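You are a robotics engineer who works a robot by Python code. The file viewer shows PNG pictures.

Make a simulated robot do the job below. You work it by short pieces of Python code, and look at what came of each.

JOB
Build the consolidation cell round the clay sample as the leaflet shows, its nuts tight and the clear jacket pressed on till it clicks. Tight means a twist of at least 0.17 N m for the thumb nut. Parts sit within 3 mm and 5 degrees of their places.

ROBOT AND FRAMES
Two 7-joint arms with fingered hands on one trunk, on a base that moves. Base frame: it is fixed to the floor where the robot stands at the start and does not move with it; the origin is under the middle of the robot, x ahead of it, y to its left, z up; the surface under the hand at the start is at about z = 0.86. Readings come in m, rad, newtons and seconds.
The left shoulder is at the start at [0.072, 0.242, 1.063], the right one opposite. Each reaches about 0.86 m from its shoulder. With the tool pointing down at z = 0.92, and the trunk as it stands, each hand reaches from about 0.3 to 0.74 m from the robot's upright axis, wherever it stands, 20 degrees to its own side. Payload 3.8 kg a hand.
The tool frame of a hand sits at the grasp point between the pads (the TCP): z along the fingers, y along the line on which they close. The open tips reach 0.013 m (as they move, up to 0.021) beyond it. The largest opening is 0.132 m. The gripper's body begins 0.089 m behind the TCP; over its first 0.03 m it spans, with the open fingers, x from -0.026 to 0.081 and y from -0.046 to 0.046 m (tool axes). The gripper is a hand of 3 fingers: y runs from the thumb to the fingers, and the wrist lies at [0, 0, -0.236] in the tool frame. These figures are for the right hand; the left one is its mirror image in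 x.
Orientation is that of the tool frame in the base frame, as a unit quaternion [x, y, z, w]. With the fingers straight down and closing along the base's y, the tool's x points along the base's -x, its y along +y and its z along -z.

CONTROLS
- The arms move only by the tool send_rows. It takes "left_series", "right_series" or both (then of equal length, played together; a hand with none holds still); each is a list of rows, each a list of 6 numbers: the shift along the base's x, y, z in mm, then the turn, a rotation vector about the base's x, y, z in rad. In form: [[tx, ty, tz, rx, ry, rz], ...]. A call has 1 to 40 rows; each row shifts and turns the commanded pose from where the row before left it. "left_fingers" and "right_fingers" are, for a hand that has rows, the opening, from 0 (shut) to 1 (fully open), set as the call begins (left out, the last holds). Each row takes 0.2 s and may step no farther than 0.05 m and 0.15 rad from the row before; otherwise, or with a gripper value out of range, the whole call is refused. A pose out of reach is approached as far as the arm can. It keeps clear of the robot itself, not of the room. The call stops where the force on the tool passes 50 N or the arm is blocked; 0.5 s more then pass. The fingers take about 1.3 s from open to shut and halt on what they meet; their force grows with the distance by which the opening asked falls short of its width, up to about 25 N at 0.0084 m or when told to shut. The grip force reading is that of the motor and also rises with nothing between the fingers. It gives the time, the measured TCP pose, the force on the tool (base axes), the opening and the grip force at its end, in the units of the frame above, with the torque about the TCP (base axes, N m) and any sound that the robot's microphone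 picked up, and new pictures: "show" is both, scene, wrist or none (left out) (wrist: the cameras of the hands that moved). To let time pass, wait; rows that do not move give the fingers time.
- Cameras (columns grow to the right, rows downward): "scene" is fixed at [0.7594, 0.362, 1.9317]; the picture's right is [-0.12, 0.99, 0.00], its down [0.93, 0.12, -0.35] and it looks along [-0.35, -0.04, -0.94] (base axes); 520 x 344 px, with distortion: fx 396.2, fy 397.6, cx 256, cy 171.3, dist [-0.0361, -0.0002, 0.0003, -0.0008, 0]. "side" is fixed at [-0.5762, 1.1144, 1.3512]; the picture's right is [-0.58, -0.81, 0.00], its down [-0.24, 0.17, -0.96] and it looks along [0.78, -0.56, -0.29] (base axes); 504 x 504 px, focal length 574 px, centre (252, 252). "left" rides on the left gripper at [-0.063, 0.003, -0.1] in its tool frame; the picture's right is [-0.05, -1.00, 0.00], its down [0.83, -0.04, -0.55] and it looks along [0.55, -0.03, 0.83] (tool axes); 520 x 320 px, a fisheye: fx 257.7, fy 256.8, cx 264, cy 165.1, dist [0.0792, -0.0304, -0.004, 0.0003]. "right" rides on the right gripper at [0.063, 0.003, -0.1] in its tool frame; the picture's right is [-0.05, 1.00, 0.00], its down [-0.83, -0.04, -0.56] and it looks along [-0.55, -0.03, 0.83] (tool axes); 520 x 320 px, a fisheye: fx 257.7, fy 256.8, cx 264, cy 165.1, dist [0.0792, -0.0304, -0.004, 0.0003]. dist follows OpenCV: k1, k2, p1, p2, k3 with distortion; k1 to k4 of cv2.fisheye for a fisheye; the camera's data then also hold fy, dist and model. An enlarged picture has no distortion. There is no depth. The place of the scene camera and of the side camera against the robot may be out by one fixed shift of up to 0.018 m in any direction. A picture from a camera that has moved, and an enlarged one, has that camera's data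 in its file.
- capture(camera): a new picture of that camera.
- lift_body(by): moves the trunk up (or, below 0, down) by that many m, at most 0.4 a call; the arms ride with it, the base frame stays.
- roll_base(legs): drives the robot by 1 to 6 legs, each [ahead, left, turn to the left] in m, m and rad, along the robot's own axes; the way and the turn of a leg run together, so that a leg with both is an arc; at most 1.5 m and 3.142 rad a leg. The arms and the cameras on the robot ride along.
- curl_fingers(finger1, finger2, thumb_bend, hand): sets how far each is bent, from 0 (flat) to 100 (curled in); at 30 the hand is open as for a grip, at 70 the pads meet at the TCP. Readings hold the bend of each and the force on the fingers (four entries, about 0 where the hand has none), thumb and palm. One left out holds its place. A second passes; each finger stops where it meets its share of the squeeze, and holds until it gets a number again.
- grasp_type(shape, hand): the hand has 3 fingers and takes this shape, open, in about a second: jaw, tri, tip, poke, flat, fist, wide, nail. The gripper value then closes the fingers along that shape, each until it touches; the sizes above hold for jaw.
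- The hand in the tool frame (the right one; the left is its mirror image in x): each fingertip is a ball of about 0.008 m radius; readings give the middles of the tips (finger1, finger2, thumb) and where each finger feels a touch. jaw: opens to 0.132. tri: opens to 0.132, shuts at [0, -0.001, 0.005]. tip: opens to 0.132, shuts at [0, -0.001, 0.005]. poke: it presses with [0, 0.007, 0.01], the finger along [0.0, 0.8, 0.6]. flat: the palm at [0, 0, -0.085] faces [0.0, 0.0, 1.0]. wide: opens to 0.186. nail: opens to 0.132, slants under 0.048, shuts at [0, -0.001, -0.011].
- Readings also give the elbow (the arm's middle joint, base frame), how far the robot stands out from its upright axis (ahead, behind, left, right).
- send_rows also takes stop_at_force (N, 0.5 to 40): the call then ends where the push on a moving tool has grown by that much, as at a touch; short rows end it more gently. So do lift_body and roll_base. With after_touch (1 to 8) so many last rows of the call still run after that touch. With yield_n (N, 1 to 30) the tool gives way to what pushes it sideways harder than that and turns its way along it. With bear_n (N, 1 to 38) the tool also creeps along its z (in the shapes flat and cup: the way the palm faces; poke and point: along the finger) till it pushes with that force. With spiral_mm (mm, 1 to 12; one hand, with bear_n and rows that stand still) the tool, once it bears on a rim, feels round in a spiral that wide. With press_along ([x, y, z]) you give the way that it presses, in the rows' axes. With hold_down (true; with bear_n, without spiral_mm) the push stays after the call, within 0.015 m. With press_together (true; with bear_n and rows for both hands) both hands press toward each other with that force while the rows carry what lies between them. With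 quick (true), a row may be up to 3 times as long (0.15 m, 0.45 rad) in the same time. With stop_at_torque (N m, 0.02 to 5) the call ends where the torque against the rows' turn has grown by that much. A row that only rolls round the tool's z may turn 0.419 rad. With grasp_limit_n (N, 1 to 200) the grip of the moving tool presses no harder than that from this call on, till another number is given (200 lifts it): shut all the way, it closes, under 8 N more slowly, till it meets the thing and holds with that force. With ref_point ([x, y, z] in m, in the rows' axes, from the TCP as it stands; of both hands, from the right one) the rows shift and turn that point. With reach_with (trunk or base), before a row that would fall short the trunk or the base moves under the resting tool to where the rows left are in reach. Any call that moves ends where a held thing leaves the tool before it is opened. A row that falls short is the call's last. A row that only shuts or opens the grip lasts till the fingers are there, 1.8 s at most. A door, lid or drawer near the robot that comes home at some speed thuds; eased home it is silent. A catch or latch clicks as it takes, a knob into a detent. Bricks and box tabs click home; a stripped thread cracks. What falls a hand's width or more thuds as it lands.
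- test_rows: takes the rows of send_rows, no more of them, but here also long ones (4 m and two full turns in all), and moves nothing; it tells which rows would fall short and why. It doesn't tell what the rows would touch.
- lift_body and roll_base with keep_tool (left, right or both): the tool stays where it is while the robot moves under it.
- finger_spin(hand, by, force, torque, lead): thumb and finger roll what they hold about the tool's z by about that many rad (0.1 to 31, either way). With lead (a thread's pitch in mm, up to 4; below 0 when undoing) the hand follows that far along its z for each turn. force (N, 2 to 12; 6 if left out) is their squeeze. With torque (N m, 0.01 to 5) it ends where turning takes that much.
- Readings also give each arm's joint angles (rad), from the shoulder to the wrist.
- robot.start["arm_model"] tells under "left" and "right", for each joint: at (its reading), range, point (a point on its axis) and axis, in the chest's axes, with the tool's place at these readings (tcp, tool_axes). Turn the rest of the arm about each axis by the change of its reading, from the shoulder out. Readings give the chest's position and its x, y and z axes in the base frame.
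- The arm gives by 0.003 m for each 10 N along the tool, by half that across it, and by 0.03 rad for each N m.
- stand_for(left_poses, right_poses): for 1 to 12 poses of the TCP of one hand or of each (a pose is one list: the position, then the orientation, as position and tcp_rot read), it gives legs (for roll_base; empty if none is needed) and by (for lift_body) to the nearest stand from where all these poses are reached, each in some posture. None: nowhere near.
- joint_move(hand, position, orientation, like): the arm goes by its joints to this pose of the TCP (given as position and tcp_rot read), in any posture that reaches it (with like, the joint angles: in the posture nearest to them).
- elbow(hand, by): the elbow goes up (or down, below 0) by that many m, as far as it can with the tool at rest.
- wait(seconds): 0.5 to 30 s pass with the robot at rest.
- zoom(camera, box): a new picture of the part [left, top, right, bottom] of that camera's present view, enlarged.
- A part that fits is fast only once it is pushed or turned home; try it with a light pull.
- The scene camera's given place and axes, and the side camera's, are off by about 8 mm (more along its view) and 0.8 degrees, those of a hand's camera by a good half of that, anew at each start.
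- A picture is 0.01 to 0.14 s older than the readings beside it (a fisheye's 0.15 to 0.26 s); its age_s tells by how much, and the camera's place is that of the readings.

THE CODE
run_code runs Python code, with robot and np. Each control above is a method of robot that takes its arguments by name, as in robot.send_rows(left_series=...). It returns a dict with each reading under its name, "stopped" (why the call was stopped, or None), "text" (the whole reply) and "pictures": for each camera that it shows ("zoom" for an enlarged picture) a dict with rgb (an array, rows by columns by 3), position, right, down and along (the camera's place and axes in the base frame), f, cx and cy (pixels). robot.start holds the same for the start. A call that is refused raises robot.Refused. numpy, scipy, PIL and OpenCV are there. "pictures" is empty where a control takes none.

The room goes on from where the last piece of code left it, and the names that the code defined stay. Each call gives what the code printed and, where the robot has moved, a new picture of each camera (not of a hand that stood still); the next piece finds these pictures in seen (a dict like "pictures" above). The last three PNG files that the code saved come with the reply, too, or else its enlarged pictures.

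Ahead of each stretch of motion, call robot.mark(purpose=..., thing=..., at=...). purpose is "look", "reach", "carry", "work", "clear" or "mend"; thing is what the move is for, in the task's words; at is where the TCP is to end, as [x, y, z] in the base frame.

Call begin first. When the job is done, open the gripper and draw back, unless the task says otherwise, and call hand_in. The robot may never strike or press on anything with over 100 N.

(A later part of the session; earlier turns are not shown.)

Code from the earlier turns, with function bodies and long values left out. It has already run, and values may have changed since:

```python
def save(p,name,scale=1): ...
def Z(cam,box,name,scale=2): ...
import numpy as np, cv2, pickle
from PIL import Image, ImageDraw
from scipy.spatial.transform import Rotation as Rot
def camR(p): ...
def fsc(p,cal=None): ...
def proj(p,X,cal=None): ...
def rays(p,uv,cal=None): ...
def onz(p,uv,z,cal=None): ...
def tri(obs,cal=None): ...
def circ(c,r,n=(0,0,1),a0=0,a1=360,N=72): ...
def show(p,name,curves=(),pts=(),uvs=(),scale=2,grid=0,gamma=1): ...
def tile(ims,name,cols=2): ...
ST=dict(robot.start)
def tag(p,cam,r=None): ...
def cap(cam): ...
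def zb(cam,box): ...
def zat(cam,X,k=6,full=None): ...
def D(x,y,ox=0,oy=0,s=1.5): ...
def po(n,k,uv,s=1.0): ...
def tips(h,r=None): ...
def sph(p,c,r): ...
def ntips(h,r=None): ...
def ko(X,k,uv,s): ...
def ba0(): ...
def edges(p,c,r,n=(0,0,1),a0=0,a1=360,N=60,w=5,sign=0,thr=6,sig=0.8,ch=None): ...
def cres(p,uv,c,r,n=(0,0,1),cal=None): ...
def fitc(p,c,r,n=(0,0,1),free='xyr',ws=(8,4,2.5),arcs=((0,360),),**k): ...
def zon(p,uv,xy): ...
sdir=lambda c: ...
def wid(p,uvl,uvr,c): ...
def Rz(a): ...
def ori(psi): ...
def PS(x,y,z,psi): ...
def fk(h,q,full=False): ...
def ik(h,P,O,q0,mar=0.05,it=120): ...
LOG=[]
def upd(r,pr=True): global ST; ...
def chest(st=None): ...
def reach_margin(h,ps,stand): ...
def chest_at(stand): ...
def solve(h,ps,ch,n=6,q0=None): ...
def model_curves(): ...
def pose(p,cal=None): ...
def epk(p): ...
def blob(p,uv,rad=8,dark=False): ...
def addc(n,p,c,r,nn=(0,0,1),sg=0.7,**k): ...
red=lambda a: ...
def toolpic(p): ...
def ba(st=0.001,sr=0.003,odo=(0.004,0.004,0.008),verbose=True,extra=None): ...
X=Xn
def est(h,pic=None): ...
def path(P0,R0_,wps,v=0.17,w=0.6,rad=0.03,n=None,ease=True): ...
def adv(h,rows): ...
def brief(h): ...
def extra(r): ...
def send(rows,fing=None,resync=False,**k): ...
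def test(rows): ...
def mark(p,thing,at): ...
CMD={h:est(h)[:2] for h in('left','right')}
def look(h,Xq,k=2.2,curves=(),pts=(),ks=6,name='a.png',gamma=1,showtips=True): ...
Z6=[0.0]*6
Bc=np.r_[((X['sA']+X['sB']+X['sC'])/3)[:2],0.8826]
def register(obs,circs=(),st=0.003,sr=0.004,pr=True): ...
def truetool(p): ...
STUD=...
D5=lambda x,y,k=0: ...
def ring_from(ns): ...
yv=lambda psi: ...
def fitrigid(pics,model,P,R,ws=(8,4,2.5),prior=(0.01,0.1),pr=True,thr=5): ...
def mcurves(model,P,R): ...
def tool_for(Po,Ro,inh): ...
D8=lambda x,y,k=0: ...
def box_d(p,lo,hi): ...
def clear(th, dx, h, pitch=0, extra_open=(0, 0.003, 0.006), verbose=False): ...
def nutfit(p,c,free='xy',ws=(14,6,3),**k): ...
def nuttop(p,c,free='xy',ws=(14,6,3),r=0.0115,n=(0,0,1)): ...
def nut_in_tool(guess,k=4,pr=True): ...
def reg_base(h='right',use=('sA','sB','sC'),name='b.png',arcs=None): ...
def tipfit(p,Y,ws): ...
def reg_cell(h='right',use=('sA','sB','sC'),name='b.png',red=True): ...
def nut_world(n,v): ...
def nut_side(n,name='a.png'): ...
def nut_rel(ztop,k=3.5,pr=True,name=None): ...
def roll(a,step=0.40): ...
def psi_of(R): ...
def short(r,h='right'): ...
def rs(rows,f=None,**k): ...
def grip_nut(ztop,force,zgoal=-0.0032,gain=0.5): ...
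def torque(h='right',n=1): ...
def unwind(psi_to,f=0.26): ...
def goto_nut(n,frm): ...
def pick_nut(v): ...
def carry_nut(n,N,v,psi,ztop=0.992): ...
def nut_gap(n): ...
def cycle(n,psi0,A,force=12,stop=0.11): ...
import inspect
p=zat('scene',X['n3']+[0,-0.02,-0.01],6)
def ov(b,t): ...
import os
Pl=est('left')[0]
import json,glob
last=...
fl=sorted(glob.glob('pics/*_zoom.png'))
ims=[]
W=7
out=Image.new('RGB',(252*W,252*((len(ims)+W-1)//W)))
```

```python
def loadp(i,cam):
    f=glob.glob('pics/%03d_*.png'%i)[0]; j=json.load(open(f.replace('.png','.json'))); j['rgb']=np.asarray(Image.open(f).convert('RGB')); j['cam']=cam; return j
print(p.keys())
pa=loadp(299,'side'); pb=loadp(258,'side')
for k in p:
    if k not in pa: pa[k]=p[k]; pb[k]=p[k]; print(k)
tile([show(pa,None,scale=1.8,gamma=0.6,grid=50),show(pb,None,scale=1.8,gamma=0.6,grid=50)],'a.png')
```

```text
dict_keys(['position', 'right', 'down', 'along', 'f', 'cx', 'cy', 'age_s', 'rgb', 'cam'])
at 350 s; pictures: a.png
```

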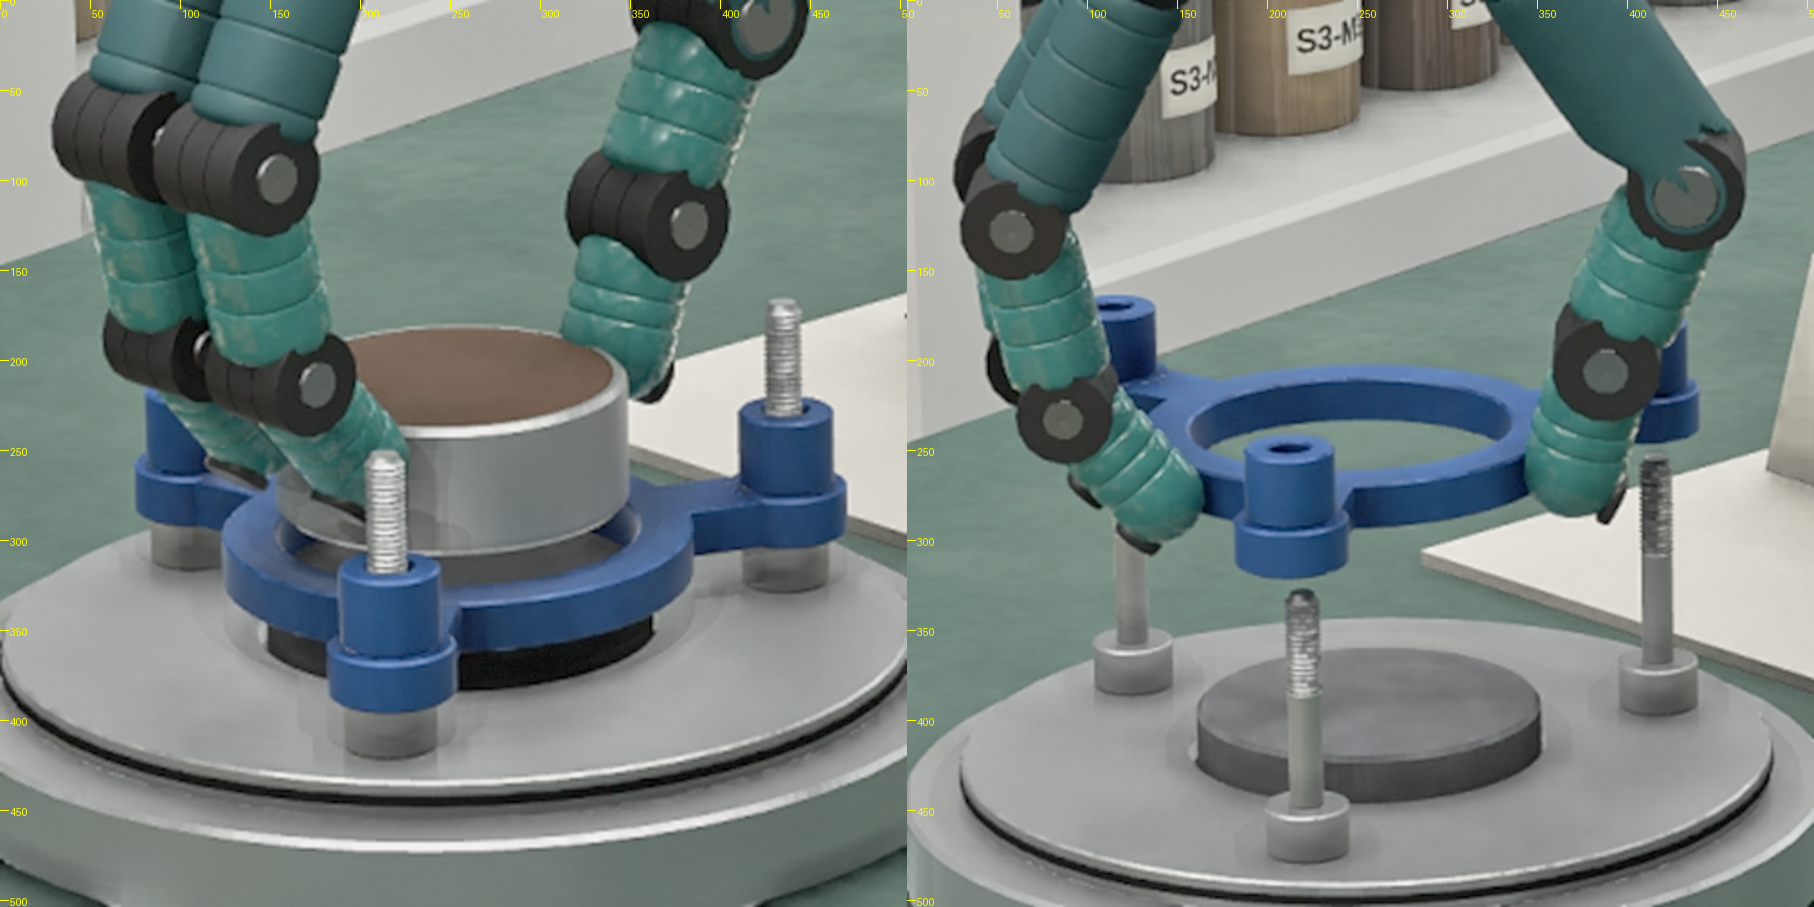

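```python
def onplane(p,uv,P,R,xt):
    o,d=rays(p,[uv]); d=np.array(d).reshape(-1,3)[0]; o=R.inv().apply(np.array(o)-P); d=R.inv().apply(d); return (o+d*(xt-o[0])/d[0])*1000
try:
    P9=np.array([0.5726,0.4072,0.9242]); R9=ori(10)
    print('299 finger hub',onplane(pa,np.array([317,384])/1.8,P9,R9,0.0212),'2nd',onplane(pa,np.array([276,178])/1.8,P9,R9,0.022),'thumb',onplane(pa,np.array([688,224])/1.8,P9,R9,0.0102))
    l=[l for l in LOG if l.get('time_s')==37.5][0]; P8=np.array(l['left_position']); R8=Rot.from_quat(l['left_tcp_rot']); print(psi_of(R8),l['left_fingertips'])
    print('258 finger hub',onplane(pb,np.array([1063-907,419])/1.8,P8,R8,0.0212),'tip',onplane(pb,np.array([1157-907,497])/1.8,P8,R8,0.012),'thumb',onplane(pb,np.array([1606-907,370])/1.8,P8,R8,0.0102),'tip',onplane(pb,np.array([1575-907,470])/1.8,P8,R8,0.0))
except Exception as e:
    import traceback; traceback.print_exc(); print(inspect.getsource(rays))
```

```text
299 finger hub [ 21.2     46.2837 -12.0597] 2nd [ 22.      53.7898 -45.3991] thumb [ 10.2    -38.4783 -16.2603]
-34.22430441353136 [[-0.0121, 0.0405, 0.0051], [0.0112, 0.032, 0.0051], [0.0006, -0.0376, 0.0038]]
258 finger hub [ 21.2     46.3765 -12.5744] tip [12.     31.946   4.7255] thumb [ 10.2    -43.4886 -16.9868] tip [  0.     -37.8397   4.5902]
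at 350 s; pictures: none, as the robot has not moved
```

```python
pS=zat('scene',X['pale'],10); pD=zat('side',X['pale'],12); pC=zat('scene',X['cap'],10); pH=zat('right',X['cap']-[0,0,0.015],4)
cs=[circ(X['pale'],0.02465),circ(X['pale']-[0,0,0.011],0.02465)]; cc=[circ(X['cap'],0.014),circ(X['cap']-[0,0,0.0225],0.0285),circ(X['cap']-[0,0,0.030],0.0285)]
tile([show(pS,None,curves=cs,scale=1.2),show(pD,None,curves=cs,scale=1.2),show(pC,None,curves=cc,scale=1.2),show(pH,None,curves=cc,scale=1.2)],'a.png',2)
def longtest(h,wps):
    P,R=CMD[h]; rows=[]
    for P2,R2 in wps:
        R2=R2 if R2 is not None else R
        rows.append([float(x) for x in np.r_[(np.array(P2)-P)*1000,(R2*R.inv()).as_rotvec()]]); P,R=np.array(P2),R2
    return test({h:rows})
Gs=np.r_[X['pale'][:2],0.876]
longtest('left',[(Gs+[0,0,0.04],ori(-35)),(Gs,None)])
for psi in(-150,-120,-90):
  for tl in(0,4,7):
    R=Rot.from_euler('y',tl,degrees=True)*ori(psi); print(psi,tl,R.apply([0,0,-1]).round(2),end=' ')
    longtest('right',[([0.5325,0.4446,0.995],None),(X['cap']+[0,0,0.05],R),(X['cap']-[0,0,0.005],None)])
```

```text
test: every row is in reach
left fingertips at the last pose, as now bent (base frame): [[0.722, 0.547, 0.871], [0.702, 0.561, 0.871], [0.66, 0.479, 0.872]]
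-150 0 [0. 0. 1.] test: right hand would fall short: row 2, 3 (row 2: joint 4, 6 at its end (1 is at the shoulder); short by 0.03 m and 0.035 rad; another posture of the arm reaches the last pose; with reach_with the robot looks for a place from which the rows are in reach)
right fingertips at the last pose, as now bent (base frame): [[0.383, 0.172, 0.881], [0.363, 0.159, 0.88], [0.357, 0.193, 0.881]]
-150 4 [0.07 0.   1.  ] test: right hand would fall short: row 2 (row 2: joint 4, 6 at its end (1 is at the shoulder); short by 0.007 m and 0.0 rad; another posture of the arm reaches the last pose; with reach_with the robot looks for a place from which the rows are in reach)
right fingertips at the last pose, as now bent (base frame): [[0.383, 0.172, 0.88], [0.362, 0.159, 0.88], [0.357, 0.193, 0.882]]
-150 7 [0.12 0.   0.99] test: every row is in reach
right fingertips at the last pose, as now bent (base frame): [[0.382, 0.172, 0.879], [0.362, 0.159, 0.881], [0.357, 0.193, 0.882]]
-120 0 [0. 0. 1.] test: right hand would fall short: row 2, 3 (row 2: joint 4 at its end (1 is at the shoulder); short by 0.03 m and 0.087 rad; another posture of the arm reaches the last pose; with reach_with the robot looks for a place from which the rows are in reach)
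right fingertips at the last pose, as now bent (base frame): [[0.384, 0.181, 0.881], [0.373, 0.16, 0.88], [0.351, 0.187, 0.881]]
-120 4 [0.07 0.   1.  ] test: right hand would fall short: row 2 (row 2: joint 4, 6 at its end (1 is at the shoulder); short by 0.006 m and 0.017 rad; another posture of the arm reaches the last pose; with reach_with the robot looks for a place from which the rows are in reach)
right fingertips at the last pose, as now bent (base frame): [[0.384, 0.181, 0.88], [0.372, 0.16, 0.88], [0.351, 0.187, 0.882]]
-120 7 [0.12 0.   0.99] test: every row is in reach
right fingertips at the last pose, as now bent (base frame): [[0.383, 0.181, 0.879], [0.372, 0.16, 0.879], [0.351, 0.187, 0.883]]
-90 0 [0. 0. 1.] test: right hand would fall short: row 2, 3 (row 2: joint 4 at its end (1 is at the shoulder); short by 0.028 m and 0.14 rad; another posture of the arm reaches the last pose; with reach_with the robot looks for a place from which the rows are in reach)
right fingertips at the last pose, as now bent (base frame): [[0.38, 0.19, 0.881], [0.381, 0.166, 0.88], [0.349, 0.178, 0.881]]
-90 4 [0.07 0.   1.  ] test: right hand would fall short: row 3 (row 3: joint 4, 6 at its end (1 is at the shoulder); short by 0.055 m and 0.0 rad; another posture of the arm reaches the last pose; with reach_with the robot looks for a place from which the rows are in reach)
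right fingertips at the last pose, as now bent (base frame): [[0.38, 0.19, 0.88], [0.38, 0.166, 0.879], [0.349, 0.178, 0.882]]
-90 7 [0.12 0.   0.99] test: every row is in reach
right fingertips at the last pose, as now bent (base frame): [[0.379, 0.19, 0.879], [0.38, 0.166, 0.878], [0.348, 0.178, 0.883]]
at 350 s; pictures: scene, side, a.png
```

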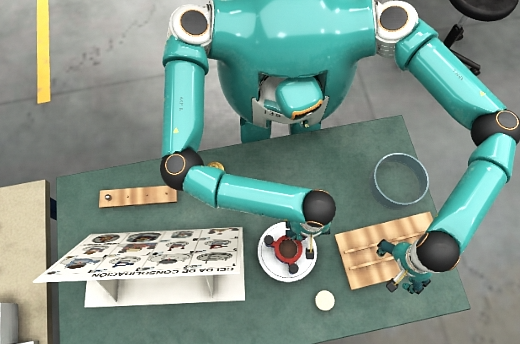

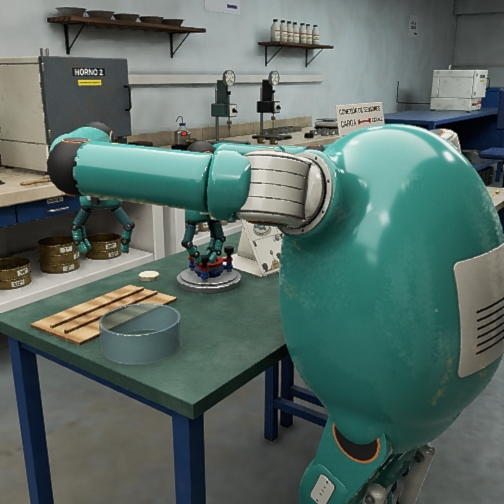

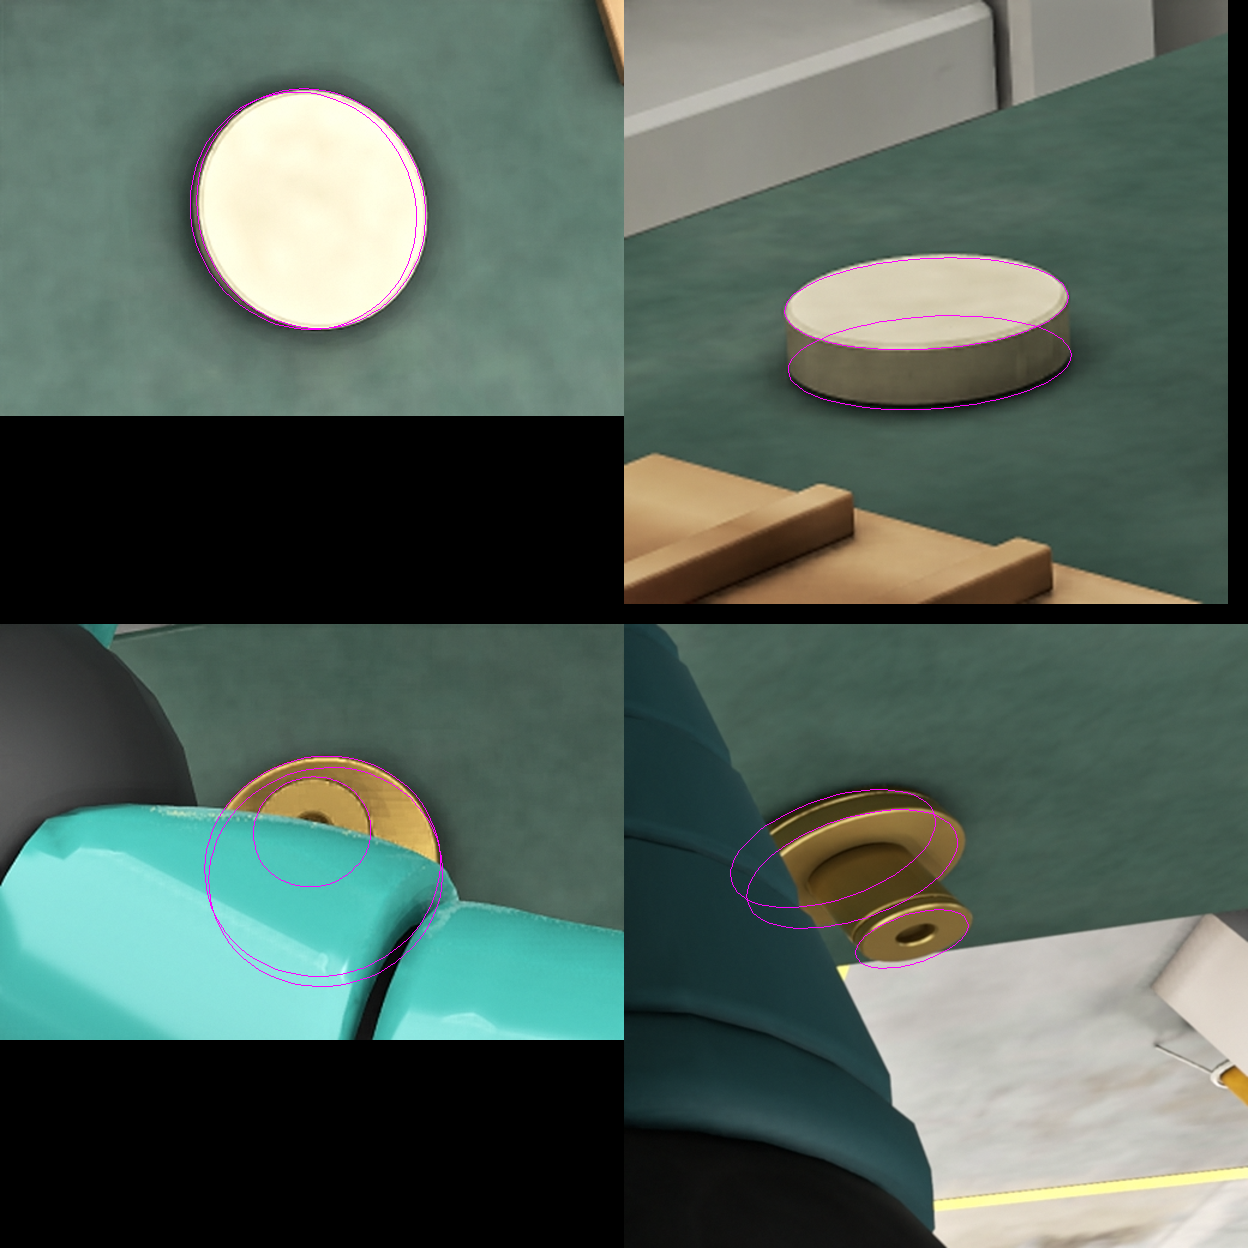

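```python
for psi in(-90,-60,-35,0):
    print(psi,end=' ')
    longtest('left',[(np.r_[Bc[:2],0.995],ori(-35)),([0.45,0.30,0.995],ori((psi-35)/2)),(X['cap']+[0,0,0.05],ori(psi)),(X['cap']-[0,0,0.005],None)])
    q,e=solve('left',list(X['cap']-[0,0,0.005])+list(ori(psi).as_quat()),chest()); print(q.round(2),e)
for psi in(-30,-75,-120):
    longtest('right',[([0.5325,0.4446,0.995],None),([0.47,0.2,0.995],ori((psi-174)/2)),(X['ball']+[0,0,0.05],ori(psi)),(X['ball']+[0,0,0.005],None)])
```

```text
-90 test: left hand would fall short: row 1, 2, 3, 4 (row 1: the arm would meet the other arm; short by 0.092 m and 0.035 rad; the last pose is in reach with the trunk moved by -0.3 m; with reach_with the robot looks for a place from which the rows are in reach)
left fingertips at the last pose, as now bent (base frame): [[0.412, 0.164, 0.881], [0.412, 0.188, 0.881], [0.321, 0.176, 0.882]]
[ 1.71 -0.09 -1.37  1.45 -1.69  1.49 -1.41] 1.1962723622963393e-05
-60 test: left hand would fall short: row 1, 2, 3, 4 (row 1: the arm would meet the other arm; short by 0.092 m and 0.035 rad; the last pose is in reach with the trunk moved by -0.35 m; with reach_with the robot looks for a place from which the rows are in reach)
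left fingertips at the last pose, as now bent (base frame): [[0.412, 0.189, 0.881], [0.4, 0.209, 0.881], [0.327, 0.153, 0.882]]
[ 1.7  -0.09 -1.37  1.45 -1.7   1.49 -0.89] 1.6130245374872703e-05
-35 test: left hand would fall short: row 1, 2, 3, 4 (row 1: the arm would meet the other arm; short by 0.092 m and 0.035 rad; the last pose is in reach with the trunk moved by -0.35 m; with reach_with the robot looks for a place from which the rows are in reach)
left fingertips at the last pose, as now bent (base frame): [[0.403, 0.206, 0.881], [0.383, 0.22, 0.881], [0.341, 0.139, 0.882]]
[ 1.7  -0.09 -1.36  1.45 -1.7   1.5  -0.45] 0.00013079400598692373
0 test: left hand would fall short: row 1, 2, 3, 4 (row 1: the arm would meet the other arm; short by 0.092 m and 0.035 rad; the last pose is in reach with the trunk moved by -0.3 m; with reach_with the robot looks for a place from which the rows are in reach)
left fingertips at the last pose, as now bent (base frame): [[0.379, 0.221, 0.881], [0.355, 0.221, 0.881], [0.367, 0.13, 0.882]]
[ 1.69 -0.09 -1.36  1.45 -1.71  1.5   0.16] 9.824941296895616e-06
test: every row is in reach
right fingertips at the last pose, as now bent (base frame): [[0.481, -0.09, 0.88], [0.502, -0.101, 0.88], [0.475, -0.123, 0.881]]
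test: every row is in reach
right fingertips at the last pose, as now bent (base frame): [[0.494, -0.093, 0.88], [0.501, -0.116, 0.88], [0.467, -0.112, 0.881]]
test: every row is in reach
right fingertips at the last pose, as now bent (base frame): [[0.502, -0.105, 0.88], [0.491, -0.126, 0.88], [0.469, -0.099, 0.881]]
at 350 s; pictures: scene, side
```

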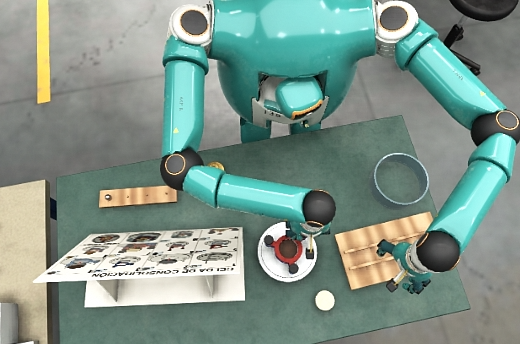

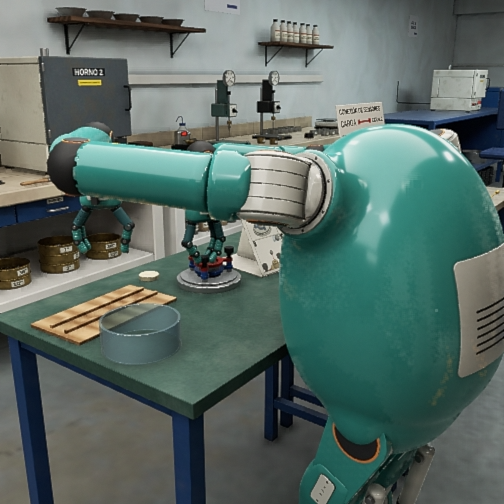

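```python
def lrows(h,wps):
    P,R=CMD[h]; rows=[]
    for P2,R2 in wps:
        R2=R2 if R2 is not None else R
        rows.append([float(x) for x in np.r_[(np.array(P2)-P)*1000,(R2*R.inv()).as_rotvec()]]); P,R=np.array(P2),R2
    return rows
rr=lrows('right',[([0.5325,0.4446,0.995],None),([0.47,0.2,0.995],ori(-120)),(X['ball']+[0,0,0.05],ori(-75))])
for psi in(-90,-60,-35):
    ll=lrows('left',[(CMD['left'][0],None),(Gs+[0,0,0.04],ori(-35)),(Gs,None),(np.r_[Bc[:2],0.995],ori(-35)),([0.45,0.30,0.995],ori((psi-35)/2)),(X['cap']+[0,0,0.05],ori(psi)),(X['cap']-[0,0,0.005],None)])
    test(dict(left=ll,right=rr))
```

```text
test: every row is in reach
left fingertips at the last pose, as now bent (base frame): [[0.412, 0.164, 0.881], [0.412, 0.188, 0.881], [0.321, 0.176, 0.882]]
right fingertips at the last pose, as now bent (base frame): [[0.494, -0.093, 0.925], [0.501, -0.116, 0.925], [0.467, -0.112, 0.926]]
test: every row is in reach
left fingertips at the last pose, as now bent (base frame): [[0.412, 0.189, 0.881], [0.4, 0.209, 0.881], [0.327, 0.153, 0.882]]
right fingertips at the last pose, as now bent (base frame): [[0.494, -0.093, 0.925], [0.501, -0.116, 0.925], [0.467, -0.112, 0.926]]
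test: every row is in reach
left fingertips at the last pose, as now bent (base frame): [[0.403, 0.206, 0.881], [0.383, 0.22, 0.881], [0.341, 0.139, 0.882]]
right fingertips at the last pose, as now bent (base frame): [[0.494, -0.093, 0.925], [0.501, -0.116, 0.925], [0.467, -0.112, 0.926]]
at 350 s; pictures: scene, side
```

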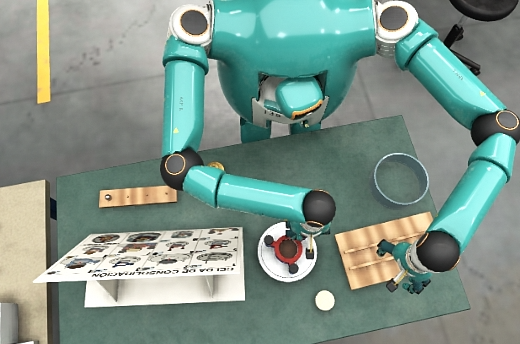

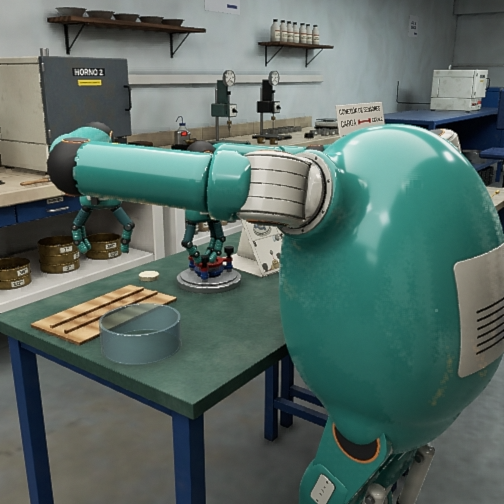

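```python
psiS=-35; psiB=-60
inhS=np.array([-0.004,0.0012,0.0042])   # top of the stone in the tool frame
topS=np.r_[X['pale'][:2],0.8723]
GS=topS-ori(psiS).apply(inhS); GB=X['ball']-ori(psiB).apply([0,0.003,0.0048])
mark('clear','thumb nut',CMD['right'][0]+[0,0,0.04])
rs([Z6],0.26)
P=np.r_[STUD['sB'],0.9428]; CMD['right']=(P,CMD['right'][1])
rr=path(*CMD['right'],[([P[0],P[1],0.975],None),([P[0]-0.012,P[1]-0.015,0.995],ori(-162)),([0.48,0.30,0.995],ori(-130)),([GB[0]-0.004,GB[1]+0.03,0.965],ori(psiB)),(GB+[0,0,0.035],None),(GB+[0,0,0.024],None)],v=0.19,rad=0.02,w=0.7)+[Z6,Z6]
ll=path(*CMD['left'],[([GS[0]-0.012,GS[1]+0.022,0.95],ori(psiS)),(GS+[0,0,0.035],None),(GS+[0,0,0.019],None)],v=0.11,rad=0.02)
ll=[Z6]*max(0,len(rr)-2-len(ll)-4)+ll; print(len(rr),len(ll))
t=test(dict(right=rr,left=ll)); assert 'every row' in t['text']
mark('reach','pale stone',GS); r=send(dict(right=rr,left=ll),dict(left=0.48,right=0.22))
out=look('left',topS,k=2.2,curves=[circ(topS,0.0237),circ(topS-[0,0,0.001],0.02465),circ(topS-[0,0,0.011],0.02465)],showtips=False)
```

```text
t 350.9 stopped: None F [0.7, 0.5, 0.4] [-0.11, 0.81, -0.76] T [0.0, 0.02, 0.02] w 0.034 ff [0.0, 0.0, 0.0, 0.0, 0.0, 0.0] q [1.534, 0.426, -1.107, 1.473, 1.408, -1.693, 2.943] elb z 1.1453 psi -174.8 {}
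23 17
test: every row is in reach
left fingertips at the last pose, as now bent (base frame): [[0.717, 0.548, 0.89], [0.698, 0.562, 0.89], [0.656, 0.48, 0.891]]
right fingertips at the last pose, as now bent (base frame): [[0.499, -0.087, 0.904], [0.511, -0.108, 0.904], [0.461, -0.123, 0.905]]
  text: left_mean force: [0.06, -0.03, 0.02] | right_mean force: [-0.35, -0.5, -0.98] | left joints allow a turn about the tool's z of: [1.222, -4.712] | right joints allow a turn about the tool's z of: [2.967, -2.793]
right t 355.6 est [ 0.4829 -0.1082  0.9096] -cmd(mm) [[1.3, 2.6, 0.2], [-0.1, 1.4, -0.0], [-0.3, 2.1, 0.9]] rot err [ 0.2  5.4 -8.6]
   F [-0.7, 0.1, -0.1] T [-0.03, -0.01, 0.0] w 0.0281 grip 0.1 ff [0.0, 0.0, 0.0, 0.0, 0.0, 0.0] tips [[0.0119, 0.0219, 0.0055], [-0.012, 0.0219, 0.0052], [0.0004, -0.0236, 0.0035]] q [0.731, 1.906, -0.963, 1.909, 1.778, -1.119, -0.119] elbow [0.2213, -0.1865, 1.2693]
left t 355.6 est [0.6821 0.5182 0.8959] -cmd(mm) [[0.2, -1.1, 0.6], [0.0, -1.5, 0.2], [0.2, 0.5, 0.3]] rot err [-3.3  2.5 -3.2]
   F [-0.2, 0.8, -0.2] T [0.0, -0.01, 0.01] w 0.0641 grip 0.1 ff [0.0, 0.1, 0.0, 0.0, 0.1, 0.0] tips [[-0.0119, 0.0404, 0.005], [0.0122, 0.0399, 0.0052], [-0.0002, -0.0412, 0.0049]] q [1.604, 0.379, -1.293, 0.677, -1.604, 1.478, -1.71] elbow [0.4053, 0.6267, 1.1639]
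at 356 s; pictures: scene, right, left, side, a.png
```

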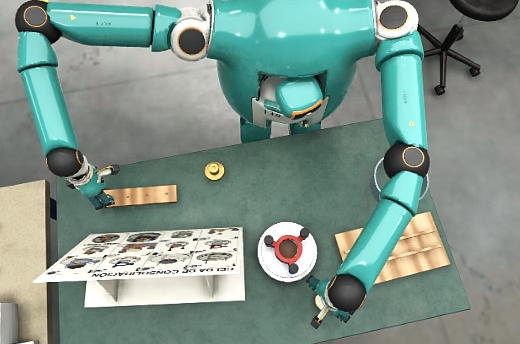

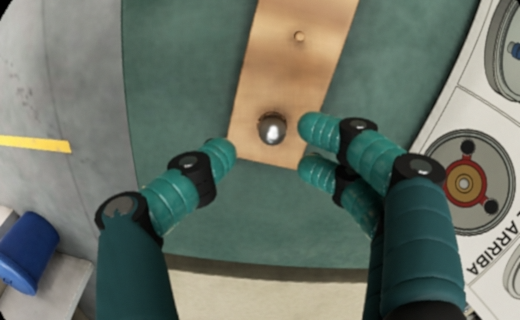

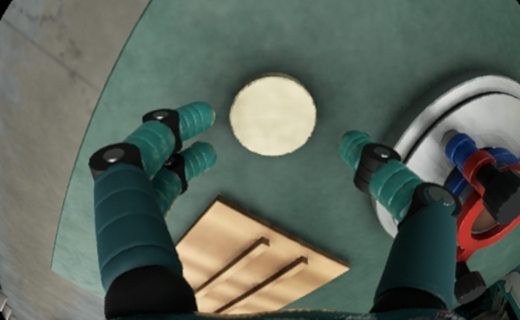

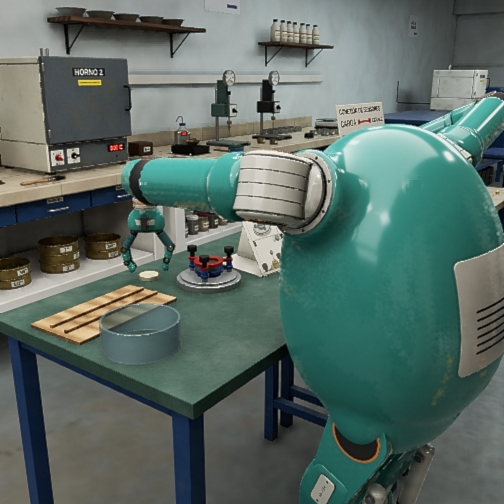

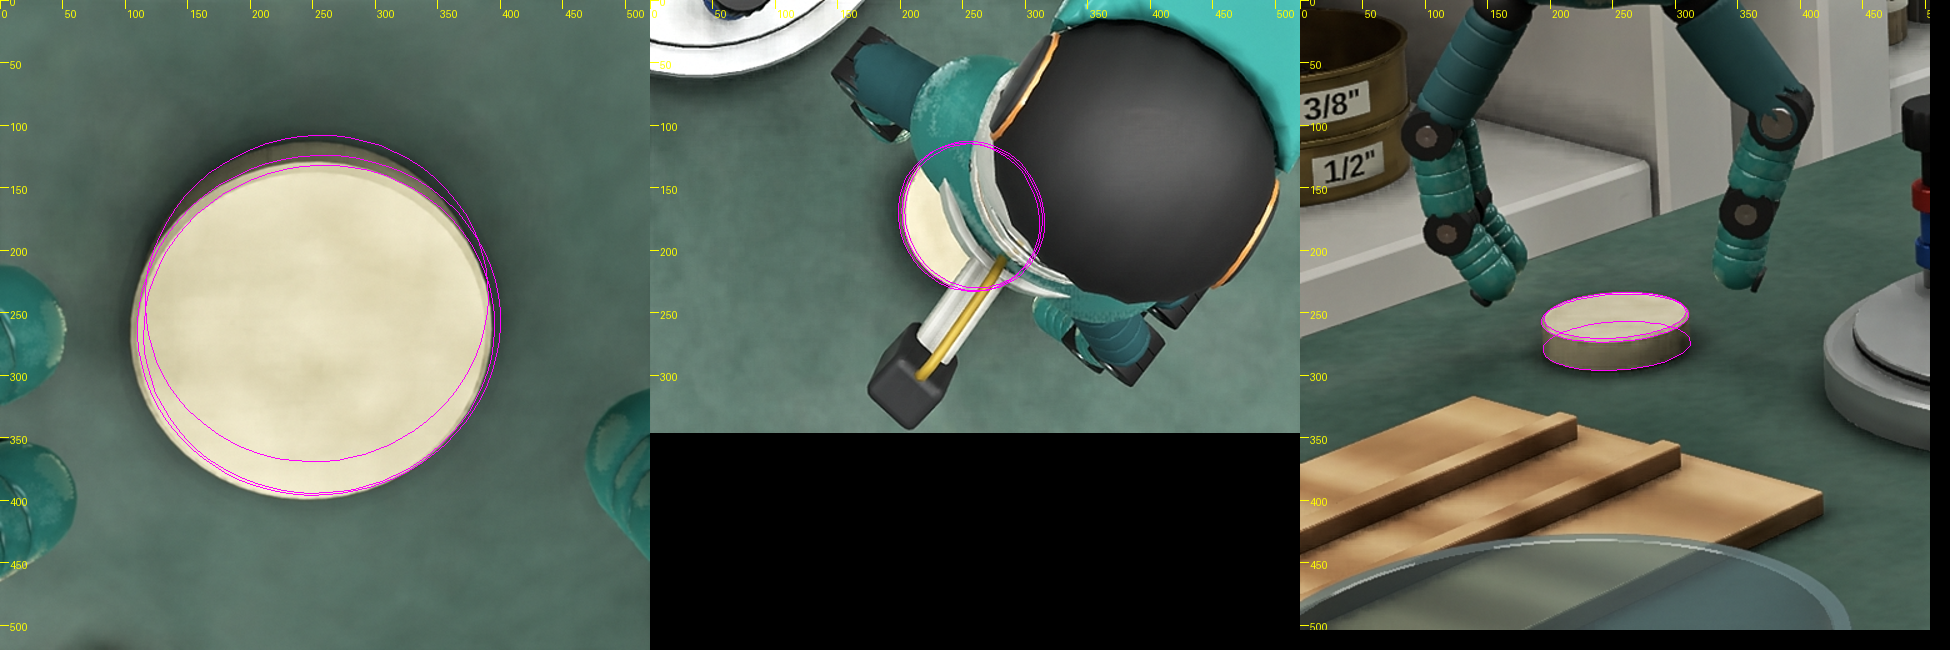

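```python
src=open('lib.py').read(); i=src.index('def edges'); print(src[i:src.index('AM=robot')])
full=cap('left'); Pt,Rt=truetool(full); H=zat('left',topS,2.4,full)
c,rr_,uv,e=fitc(H,topS-[0,0,0.001],0.02465,free='xyz',ws=(10,5,3),sign=-1,thr=15)
print(c,len(uv),e,'in tool',Rt.inv().apply(c+[0,0,0.001]-Pt)*1000)
c2,r2,uv2,e2=fitc(H,np.r_[c[:2],0.8713],0.02465,free='xyr',ws=(5,3),sign=-1,thr=15); print(c2,r2,e2,Rt.inv().apply(c2+[0,0,0.001]-Pt)*1000)
ps=zat('side',topS+[0,0,0.018],10)
tile([show(H,None,uvs=[uv],curves=[circ(c-[0,0,0.010],0.02465)],scale=1.7),show(ps,None,scale=1.7,gamma=0.6,grid=50,curves=[circ(topS,0.0237),circ(topS-[0,0,0.011],0.02465)]+[sph(ps,t,0.0075) for t in Pt+Rt.apply(ST['left_fingertips'])])],'a.png')
```

```text
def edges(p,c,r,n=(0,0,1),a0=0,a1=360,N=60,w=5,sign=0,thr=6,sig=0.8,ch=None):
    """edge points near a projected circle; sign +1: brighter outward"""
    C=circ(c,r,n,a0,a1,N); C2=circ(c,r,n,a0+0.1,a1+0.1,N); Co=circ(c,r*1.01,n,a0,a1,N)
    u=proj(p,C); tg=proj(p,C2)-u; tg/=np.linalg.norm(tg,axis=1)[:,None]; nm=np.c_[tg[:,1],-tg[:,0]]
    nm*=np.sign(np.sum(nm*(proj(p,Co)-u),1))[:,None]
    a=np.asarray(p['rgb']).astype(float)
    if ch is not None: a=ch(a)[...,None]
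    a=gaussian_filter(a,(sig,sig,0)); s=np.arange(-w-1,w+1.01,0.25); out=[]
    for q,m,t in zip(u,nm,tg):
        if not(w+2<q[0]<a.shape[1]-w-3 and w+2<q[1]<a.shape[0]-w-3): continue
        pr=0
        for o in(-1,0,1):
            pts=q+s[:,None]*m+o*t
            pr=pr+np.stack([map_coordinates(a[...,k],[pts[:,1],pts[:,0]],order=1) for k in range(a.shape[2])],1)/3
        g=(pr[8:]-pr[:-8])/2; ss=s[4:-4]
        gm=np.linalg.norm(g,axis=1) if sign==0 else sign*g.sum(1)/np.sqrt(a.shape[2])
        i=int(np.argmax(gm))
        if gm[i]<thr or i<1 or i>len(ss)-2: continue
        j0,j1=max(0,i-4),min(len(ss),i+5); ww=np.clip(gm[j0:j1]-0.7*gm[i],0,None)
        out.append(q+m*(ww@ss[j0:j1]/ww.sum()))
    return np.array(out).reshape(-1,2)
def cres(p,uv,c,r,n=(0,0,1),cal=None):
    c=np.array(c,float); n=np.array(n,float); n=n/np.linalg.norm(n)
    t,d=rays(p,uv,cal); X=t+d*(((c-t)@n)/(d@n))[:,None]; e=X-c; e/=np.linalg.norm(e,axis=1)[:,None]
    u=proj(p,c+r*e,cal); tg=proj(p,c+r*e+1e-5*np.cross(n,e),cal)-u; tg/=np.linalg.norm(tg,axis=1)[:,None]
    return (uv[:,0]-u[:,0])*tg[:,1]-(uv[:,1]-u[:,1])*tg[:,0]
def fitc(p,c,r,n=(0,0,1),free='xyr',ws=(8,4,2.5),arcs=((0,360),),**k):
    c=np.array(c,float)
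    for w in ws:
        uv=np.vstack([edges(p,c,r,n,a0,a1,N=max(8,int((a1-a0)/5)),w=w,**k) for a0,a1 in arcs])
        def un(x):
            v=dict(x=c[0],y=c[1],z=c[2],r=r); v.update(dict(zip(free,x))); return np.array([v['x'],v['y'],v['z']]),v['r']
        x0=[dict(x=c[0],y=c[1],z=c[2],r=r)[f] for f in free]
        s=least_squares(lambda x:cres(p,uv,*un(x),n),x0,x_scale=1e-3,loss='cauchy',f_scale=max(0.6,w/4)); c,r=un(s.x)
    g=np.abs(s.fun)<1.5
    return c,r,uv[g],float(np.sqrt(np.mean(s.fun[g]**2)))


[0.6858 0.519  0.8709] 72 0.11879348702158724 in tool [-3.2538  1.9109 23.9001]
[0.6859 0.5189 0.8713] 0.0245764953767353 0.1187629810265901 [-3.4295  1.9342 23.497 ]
at 356 s; pictures: a.png
```

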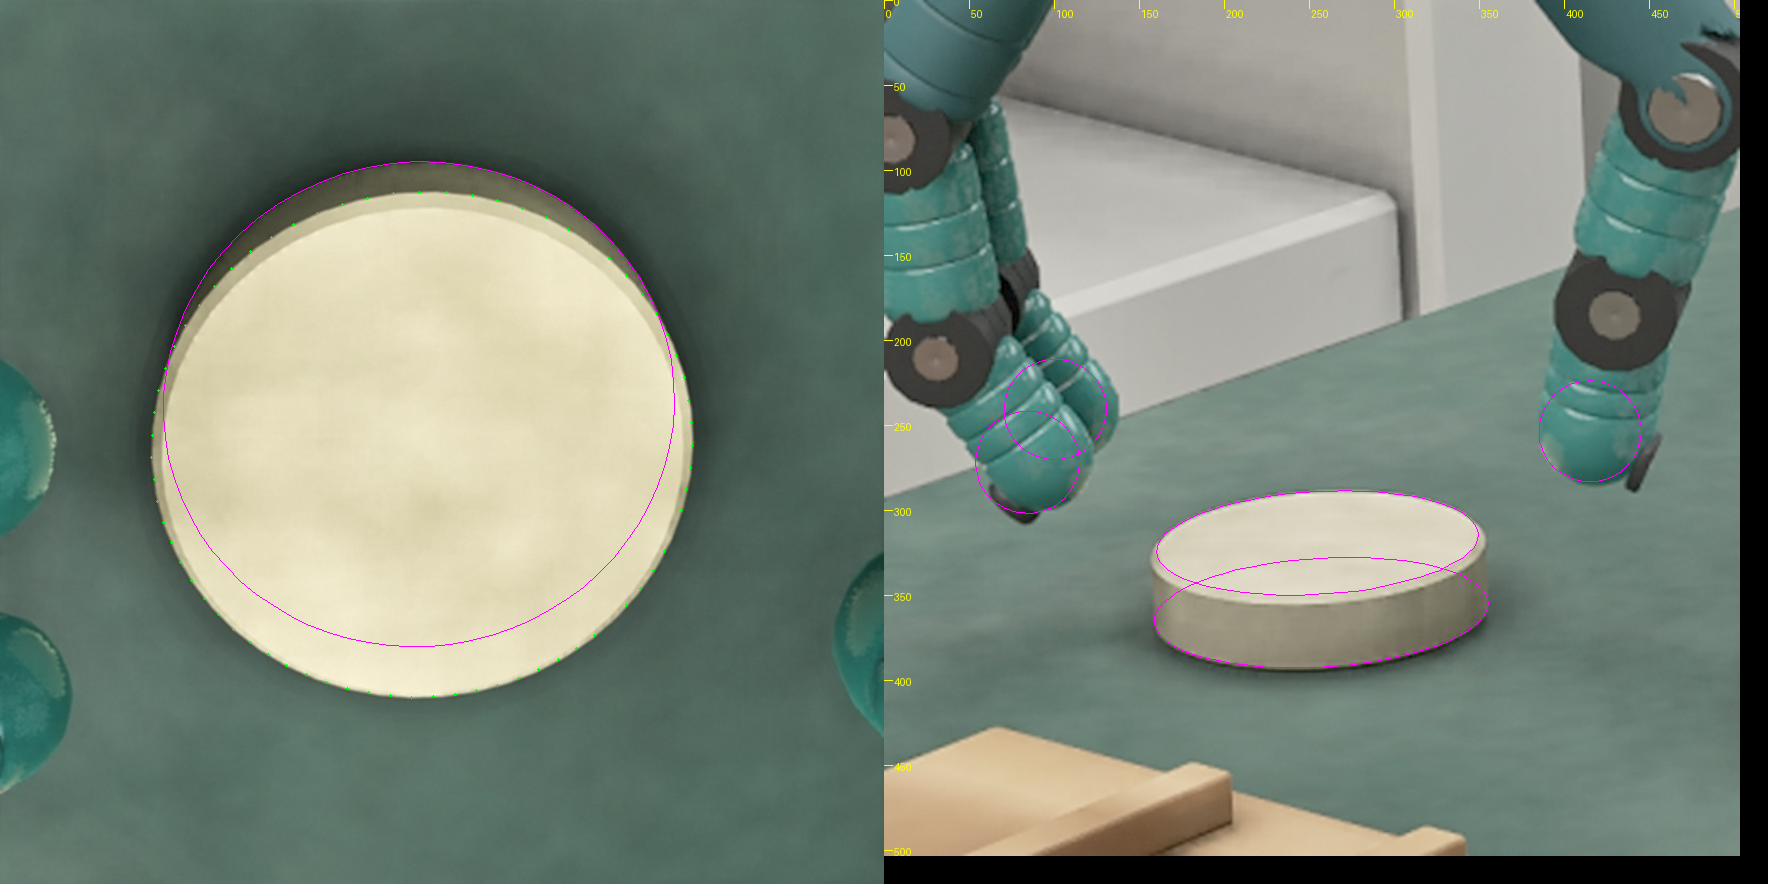

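```python
def stone_rel(g,k=2.0,pr=True):
    full=cap('left'); Pt,Rt=truetool(full); n=-Rt.apply([0,0,1]); gg=Pt+Rt.apply(g); H=zat('left',gg,k,full)
    c,_,uv,e=fitc(H,gg-0.001*n,0.0246,n,free='xyz',ws=(12,6,3),sign=-1,thr=15); v=Rt.inv().apply(c+0.001*n-Pt)
    if pr: print('stone top in tool',(v*1000).round(2),len(uv),round(e,2))
    return v,H,uv,full
d=CMD['left'][1].apply(np.array([-0.00335,0.0019,0.0237])-[-0.004,0.0012,0.0040]); P=CMD['left'][0]
mark('reach','pale stone',P+d)
r=send(dict(left=path(*CMD['left'],[(P+d*[1,1,0.4],None),(P+d,None)],v=0.06,rad=0.002)+[Z6]),dict(left=0.43))
v,H,uv,full=stone_rel([-0.004,0.0012,0.004]); Pt,Rt=truetool(full)
ps=zat('side',topS+[0,0,0.008],12)
tile([show(H,None,uvs=[uv],scale=1.7),show(ps,None,scale=1.7,gamma=0.6,grid=50,curves=[circ(topS,0.0237),circ(topS-[0,0,0.011],0.02465)]+[sph(ps,t,0.0075) for t in Pt+Rt.apply(ST['left_fingertips'])])],'a.png')
```

```text
text: left joints allow a turn about the tool's z of: [1.222, -4.712]
left t 356.7 est [0.6823 0.5191 0.8757] -cmd(mm) [[0.6, -1.0, -0.5], [1.1, -1.3, -0.2], [-0.1, 0.1, 0.5]] rot err [-3.3  3.5 -3.5]
   F [-1.1, 0.2, -0.3] T [0.0, 0.01, -0.03] w 0.0565 grip 0.0 ff [0.2, 0.0, 0.1, 0.1, 0.0, 0.0] tips [[-0.0119, 0.0357, 0.0062], [0.012, 0.0365, 0.0057], [0.0004, -0.0376, 0.0041]] q [1.58, 0.353, -1.302, 0.635, -1.613, 1.447, -1.735] elbow [0.4055, 0.6203, 1.1496]
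stone top in tool [-4.06  1.2   5.72] 68 0.17
at 357 s; pictures: scene, left, side, a.png
```

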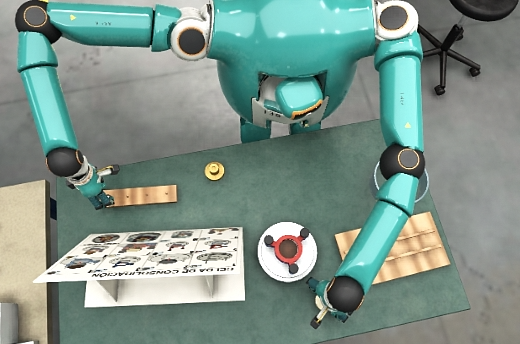

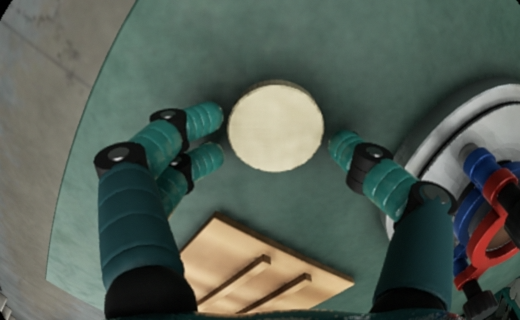

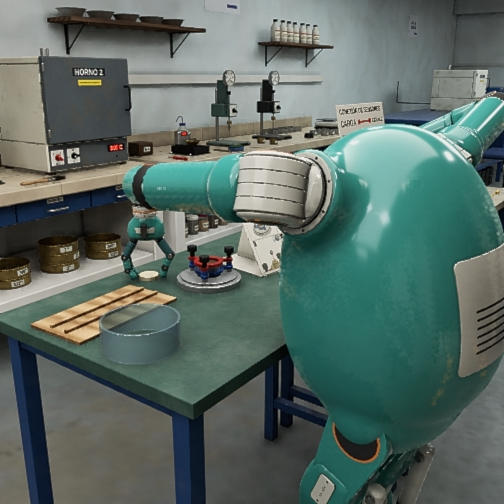

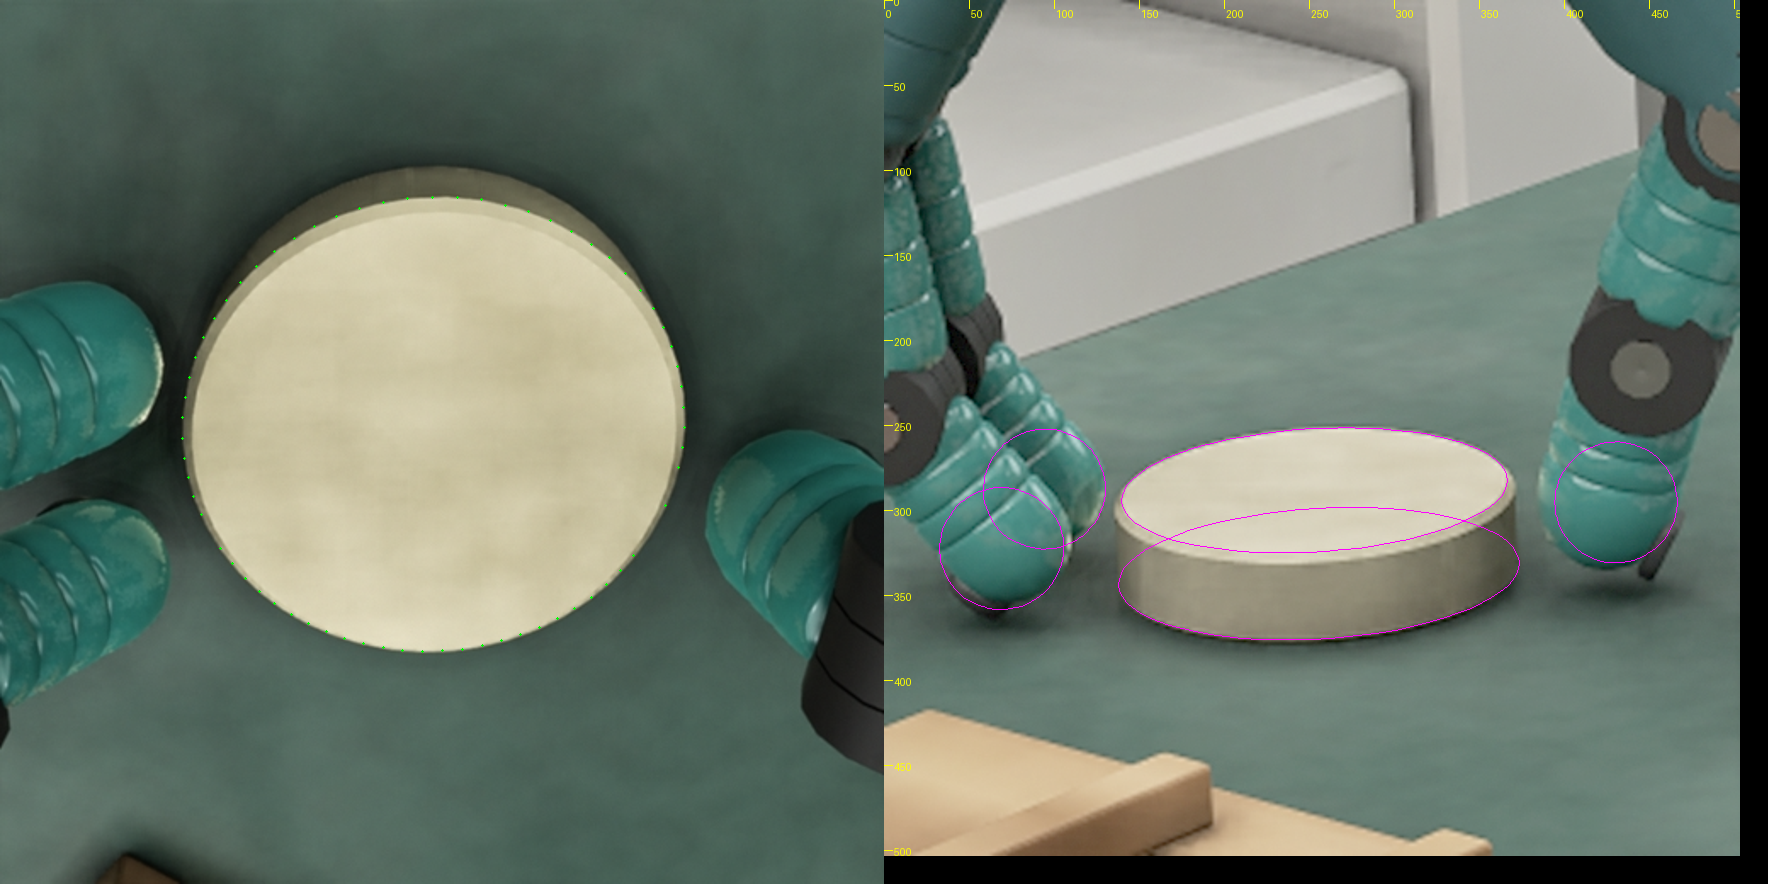

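```python
r=send(dict(left=[Z6]*5),dict(left=0.0),grasp_limit_n=7)
v,H,uv,full=stone_rel([-0.004,0.0012,0.004]); Pt,Rt=truetool(full)
ps=zat('side',topS+[0,0,0.008],12)
tile([show(H,None,uvs=[uv],scale=1.7),show(ps,None,scale=1.7,gamma=0.6,grid=50,curves=[circ(topS,0.0237),circ(topS-[0,0,0.011],0.02465)]+[sph(ps,t,0.0075) for t in Pt+Rt.apply(ST['left_fingertips'])])],'a.png')
```

```text
text: left_mean force: [0.11, -0.09, 0.07] | left_touch: [[-0.01, 0.0235, 0.0049], [0.0084, 0.0205, 0.0047], [-0.0024, -0.0242, 0.0042]] | right_mean force: [0.29, -0.07, -0.12] | left joints allow a turn about the tool's z of: [1.222, -4.712]
left t 358.3 est [0.6822 0.5188 0.8759] -cmd(mm) [[0.6, -1.1, -0.4], [0.8, -1.8, 0.0], [-0.2, -0.0, 0.6]] rot err [-3.3  3.3 -3.4]
   F [-1.3, -0.5, 0.4] T [0.01, -0.02, -0.03] w 0.0423 grip 6.9 ff [3.8, 2.8, 0.1, 0.0, 6.2, 0.1] tips [[-0.0116, 0.0302, 0.0045], [0.0123, 0.027, 0.0053], [0.0005, -0.0298, 0.004]] q [1.58, 0.354, -1.302, 0.639, -1.613, 1.447, -1.733] elbow [0.4055, 0.6203, 1.1496]
stone top in tool [-3.85  0.61  2.86] 55 0.24
at 358 s; pictures: scene, left, side, a.png
```

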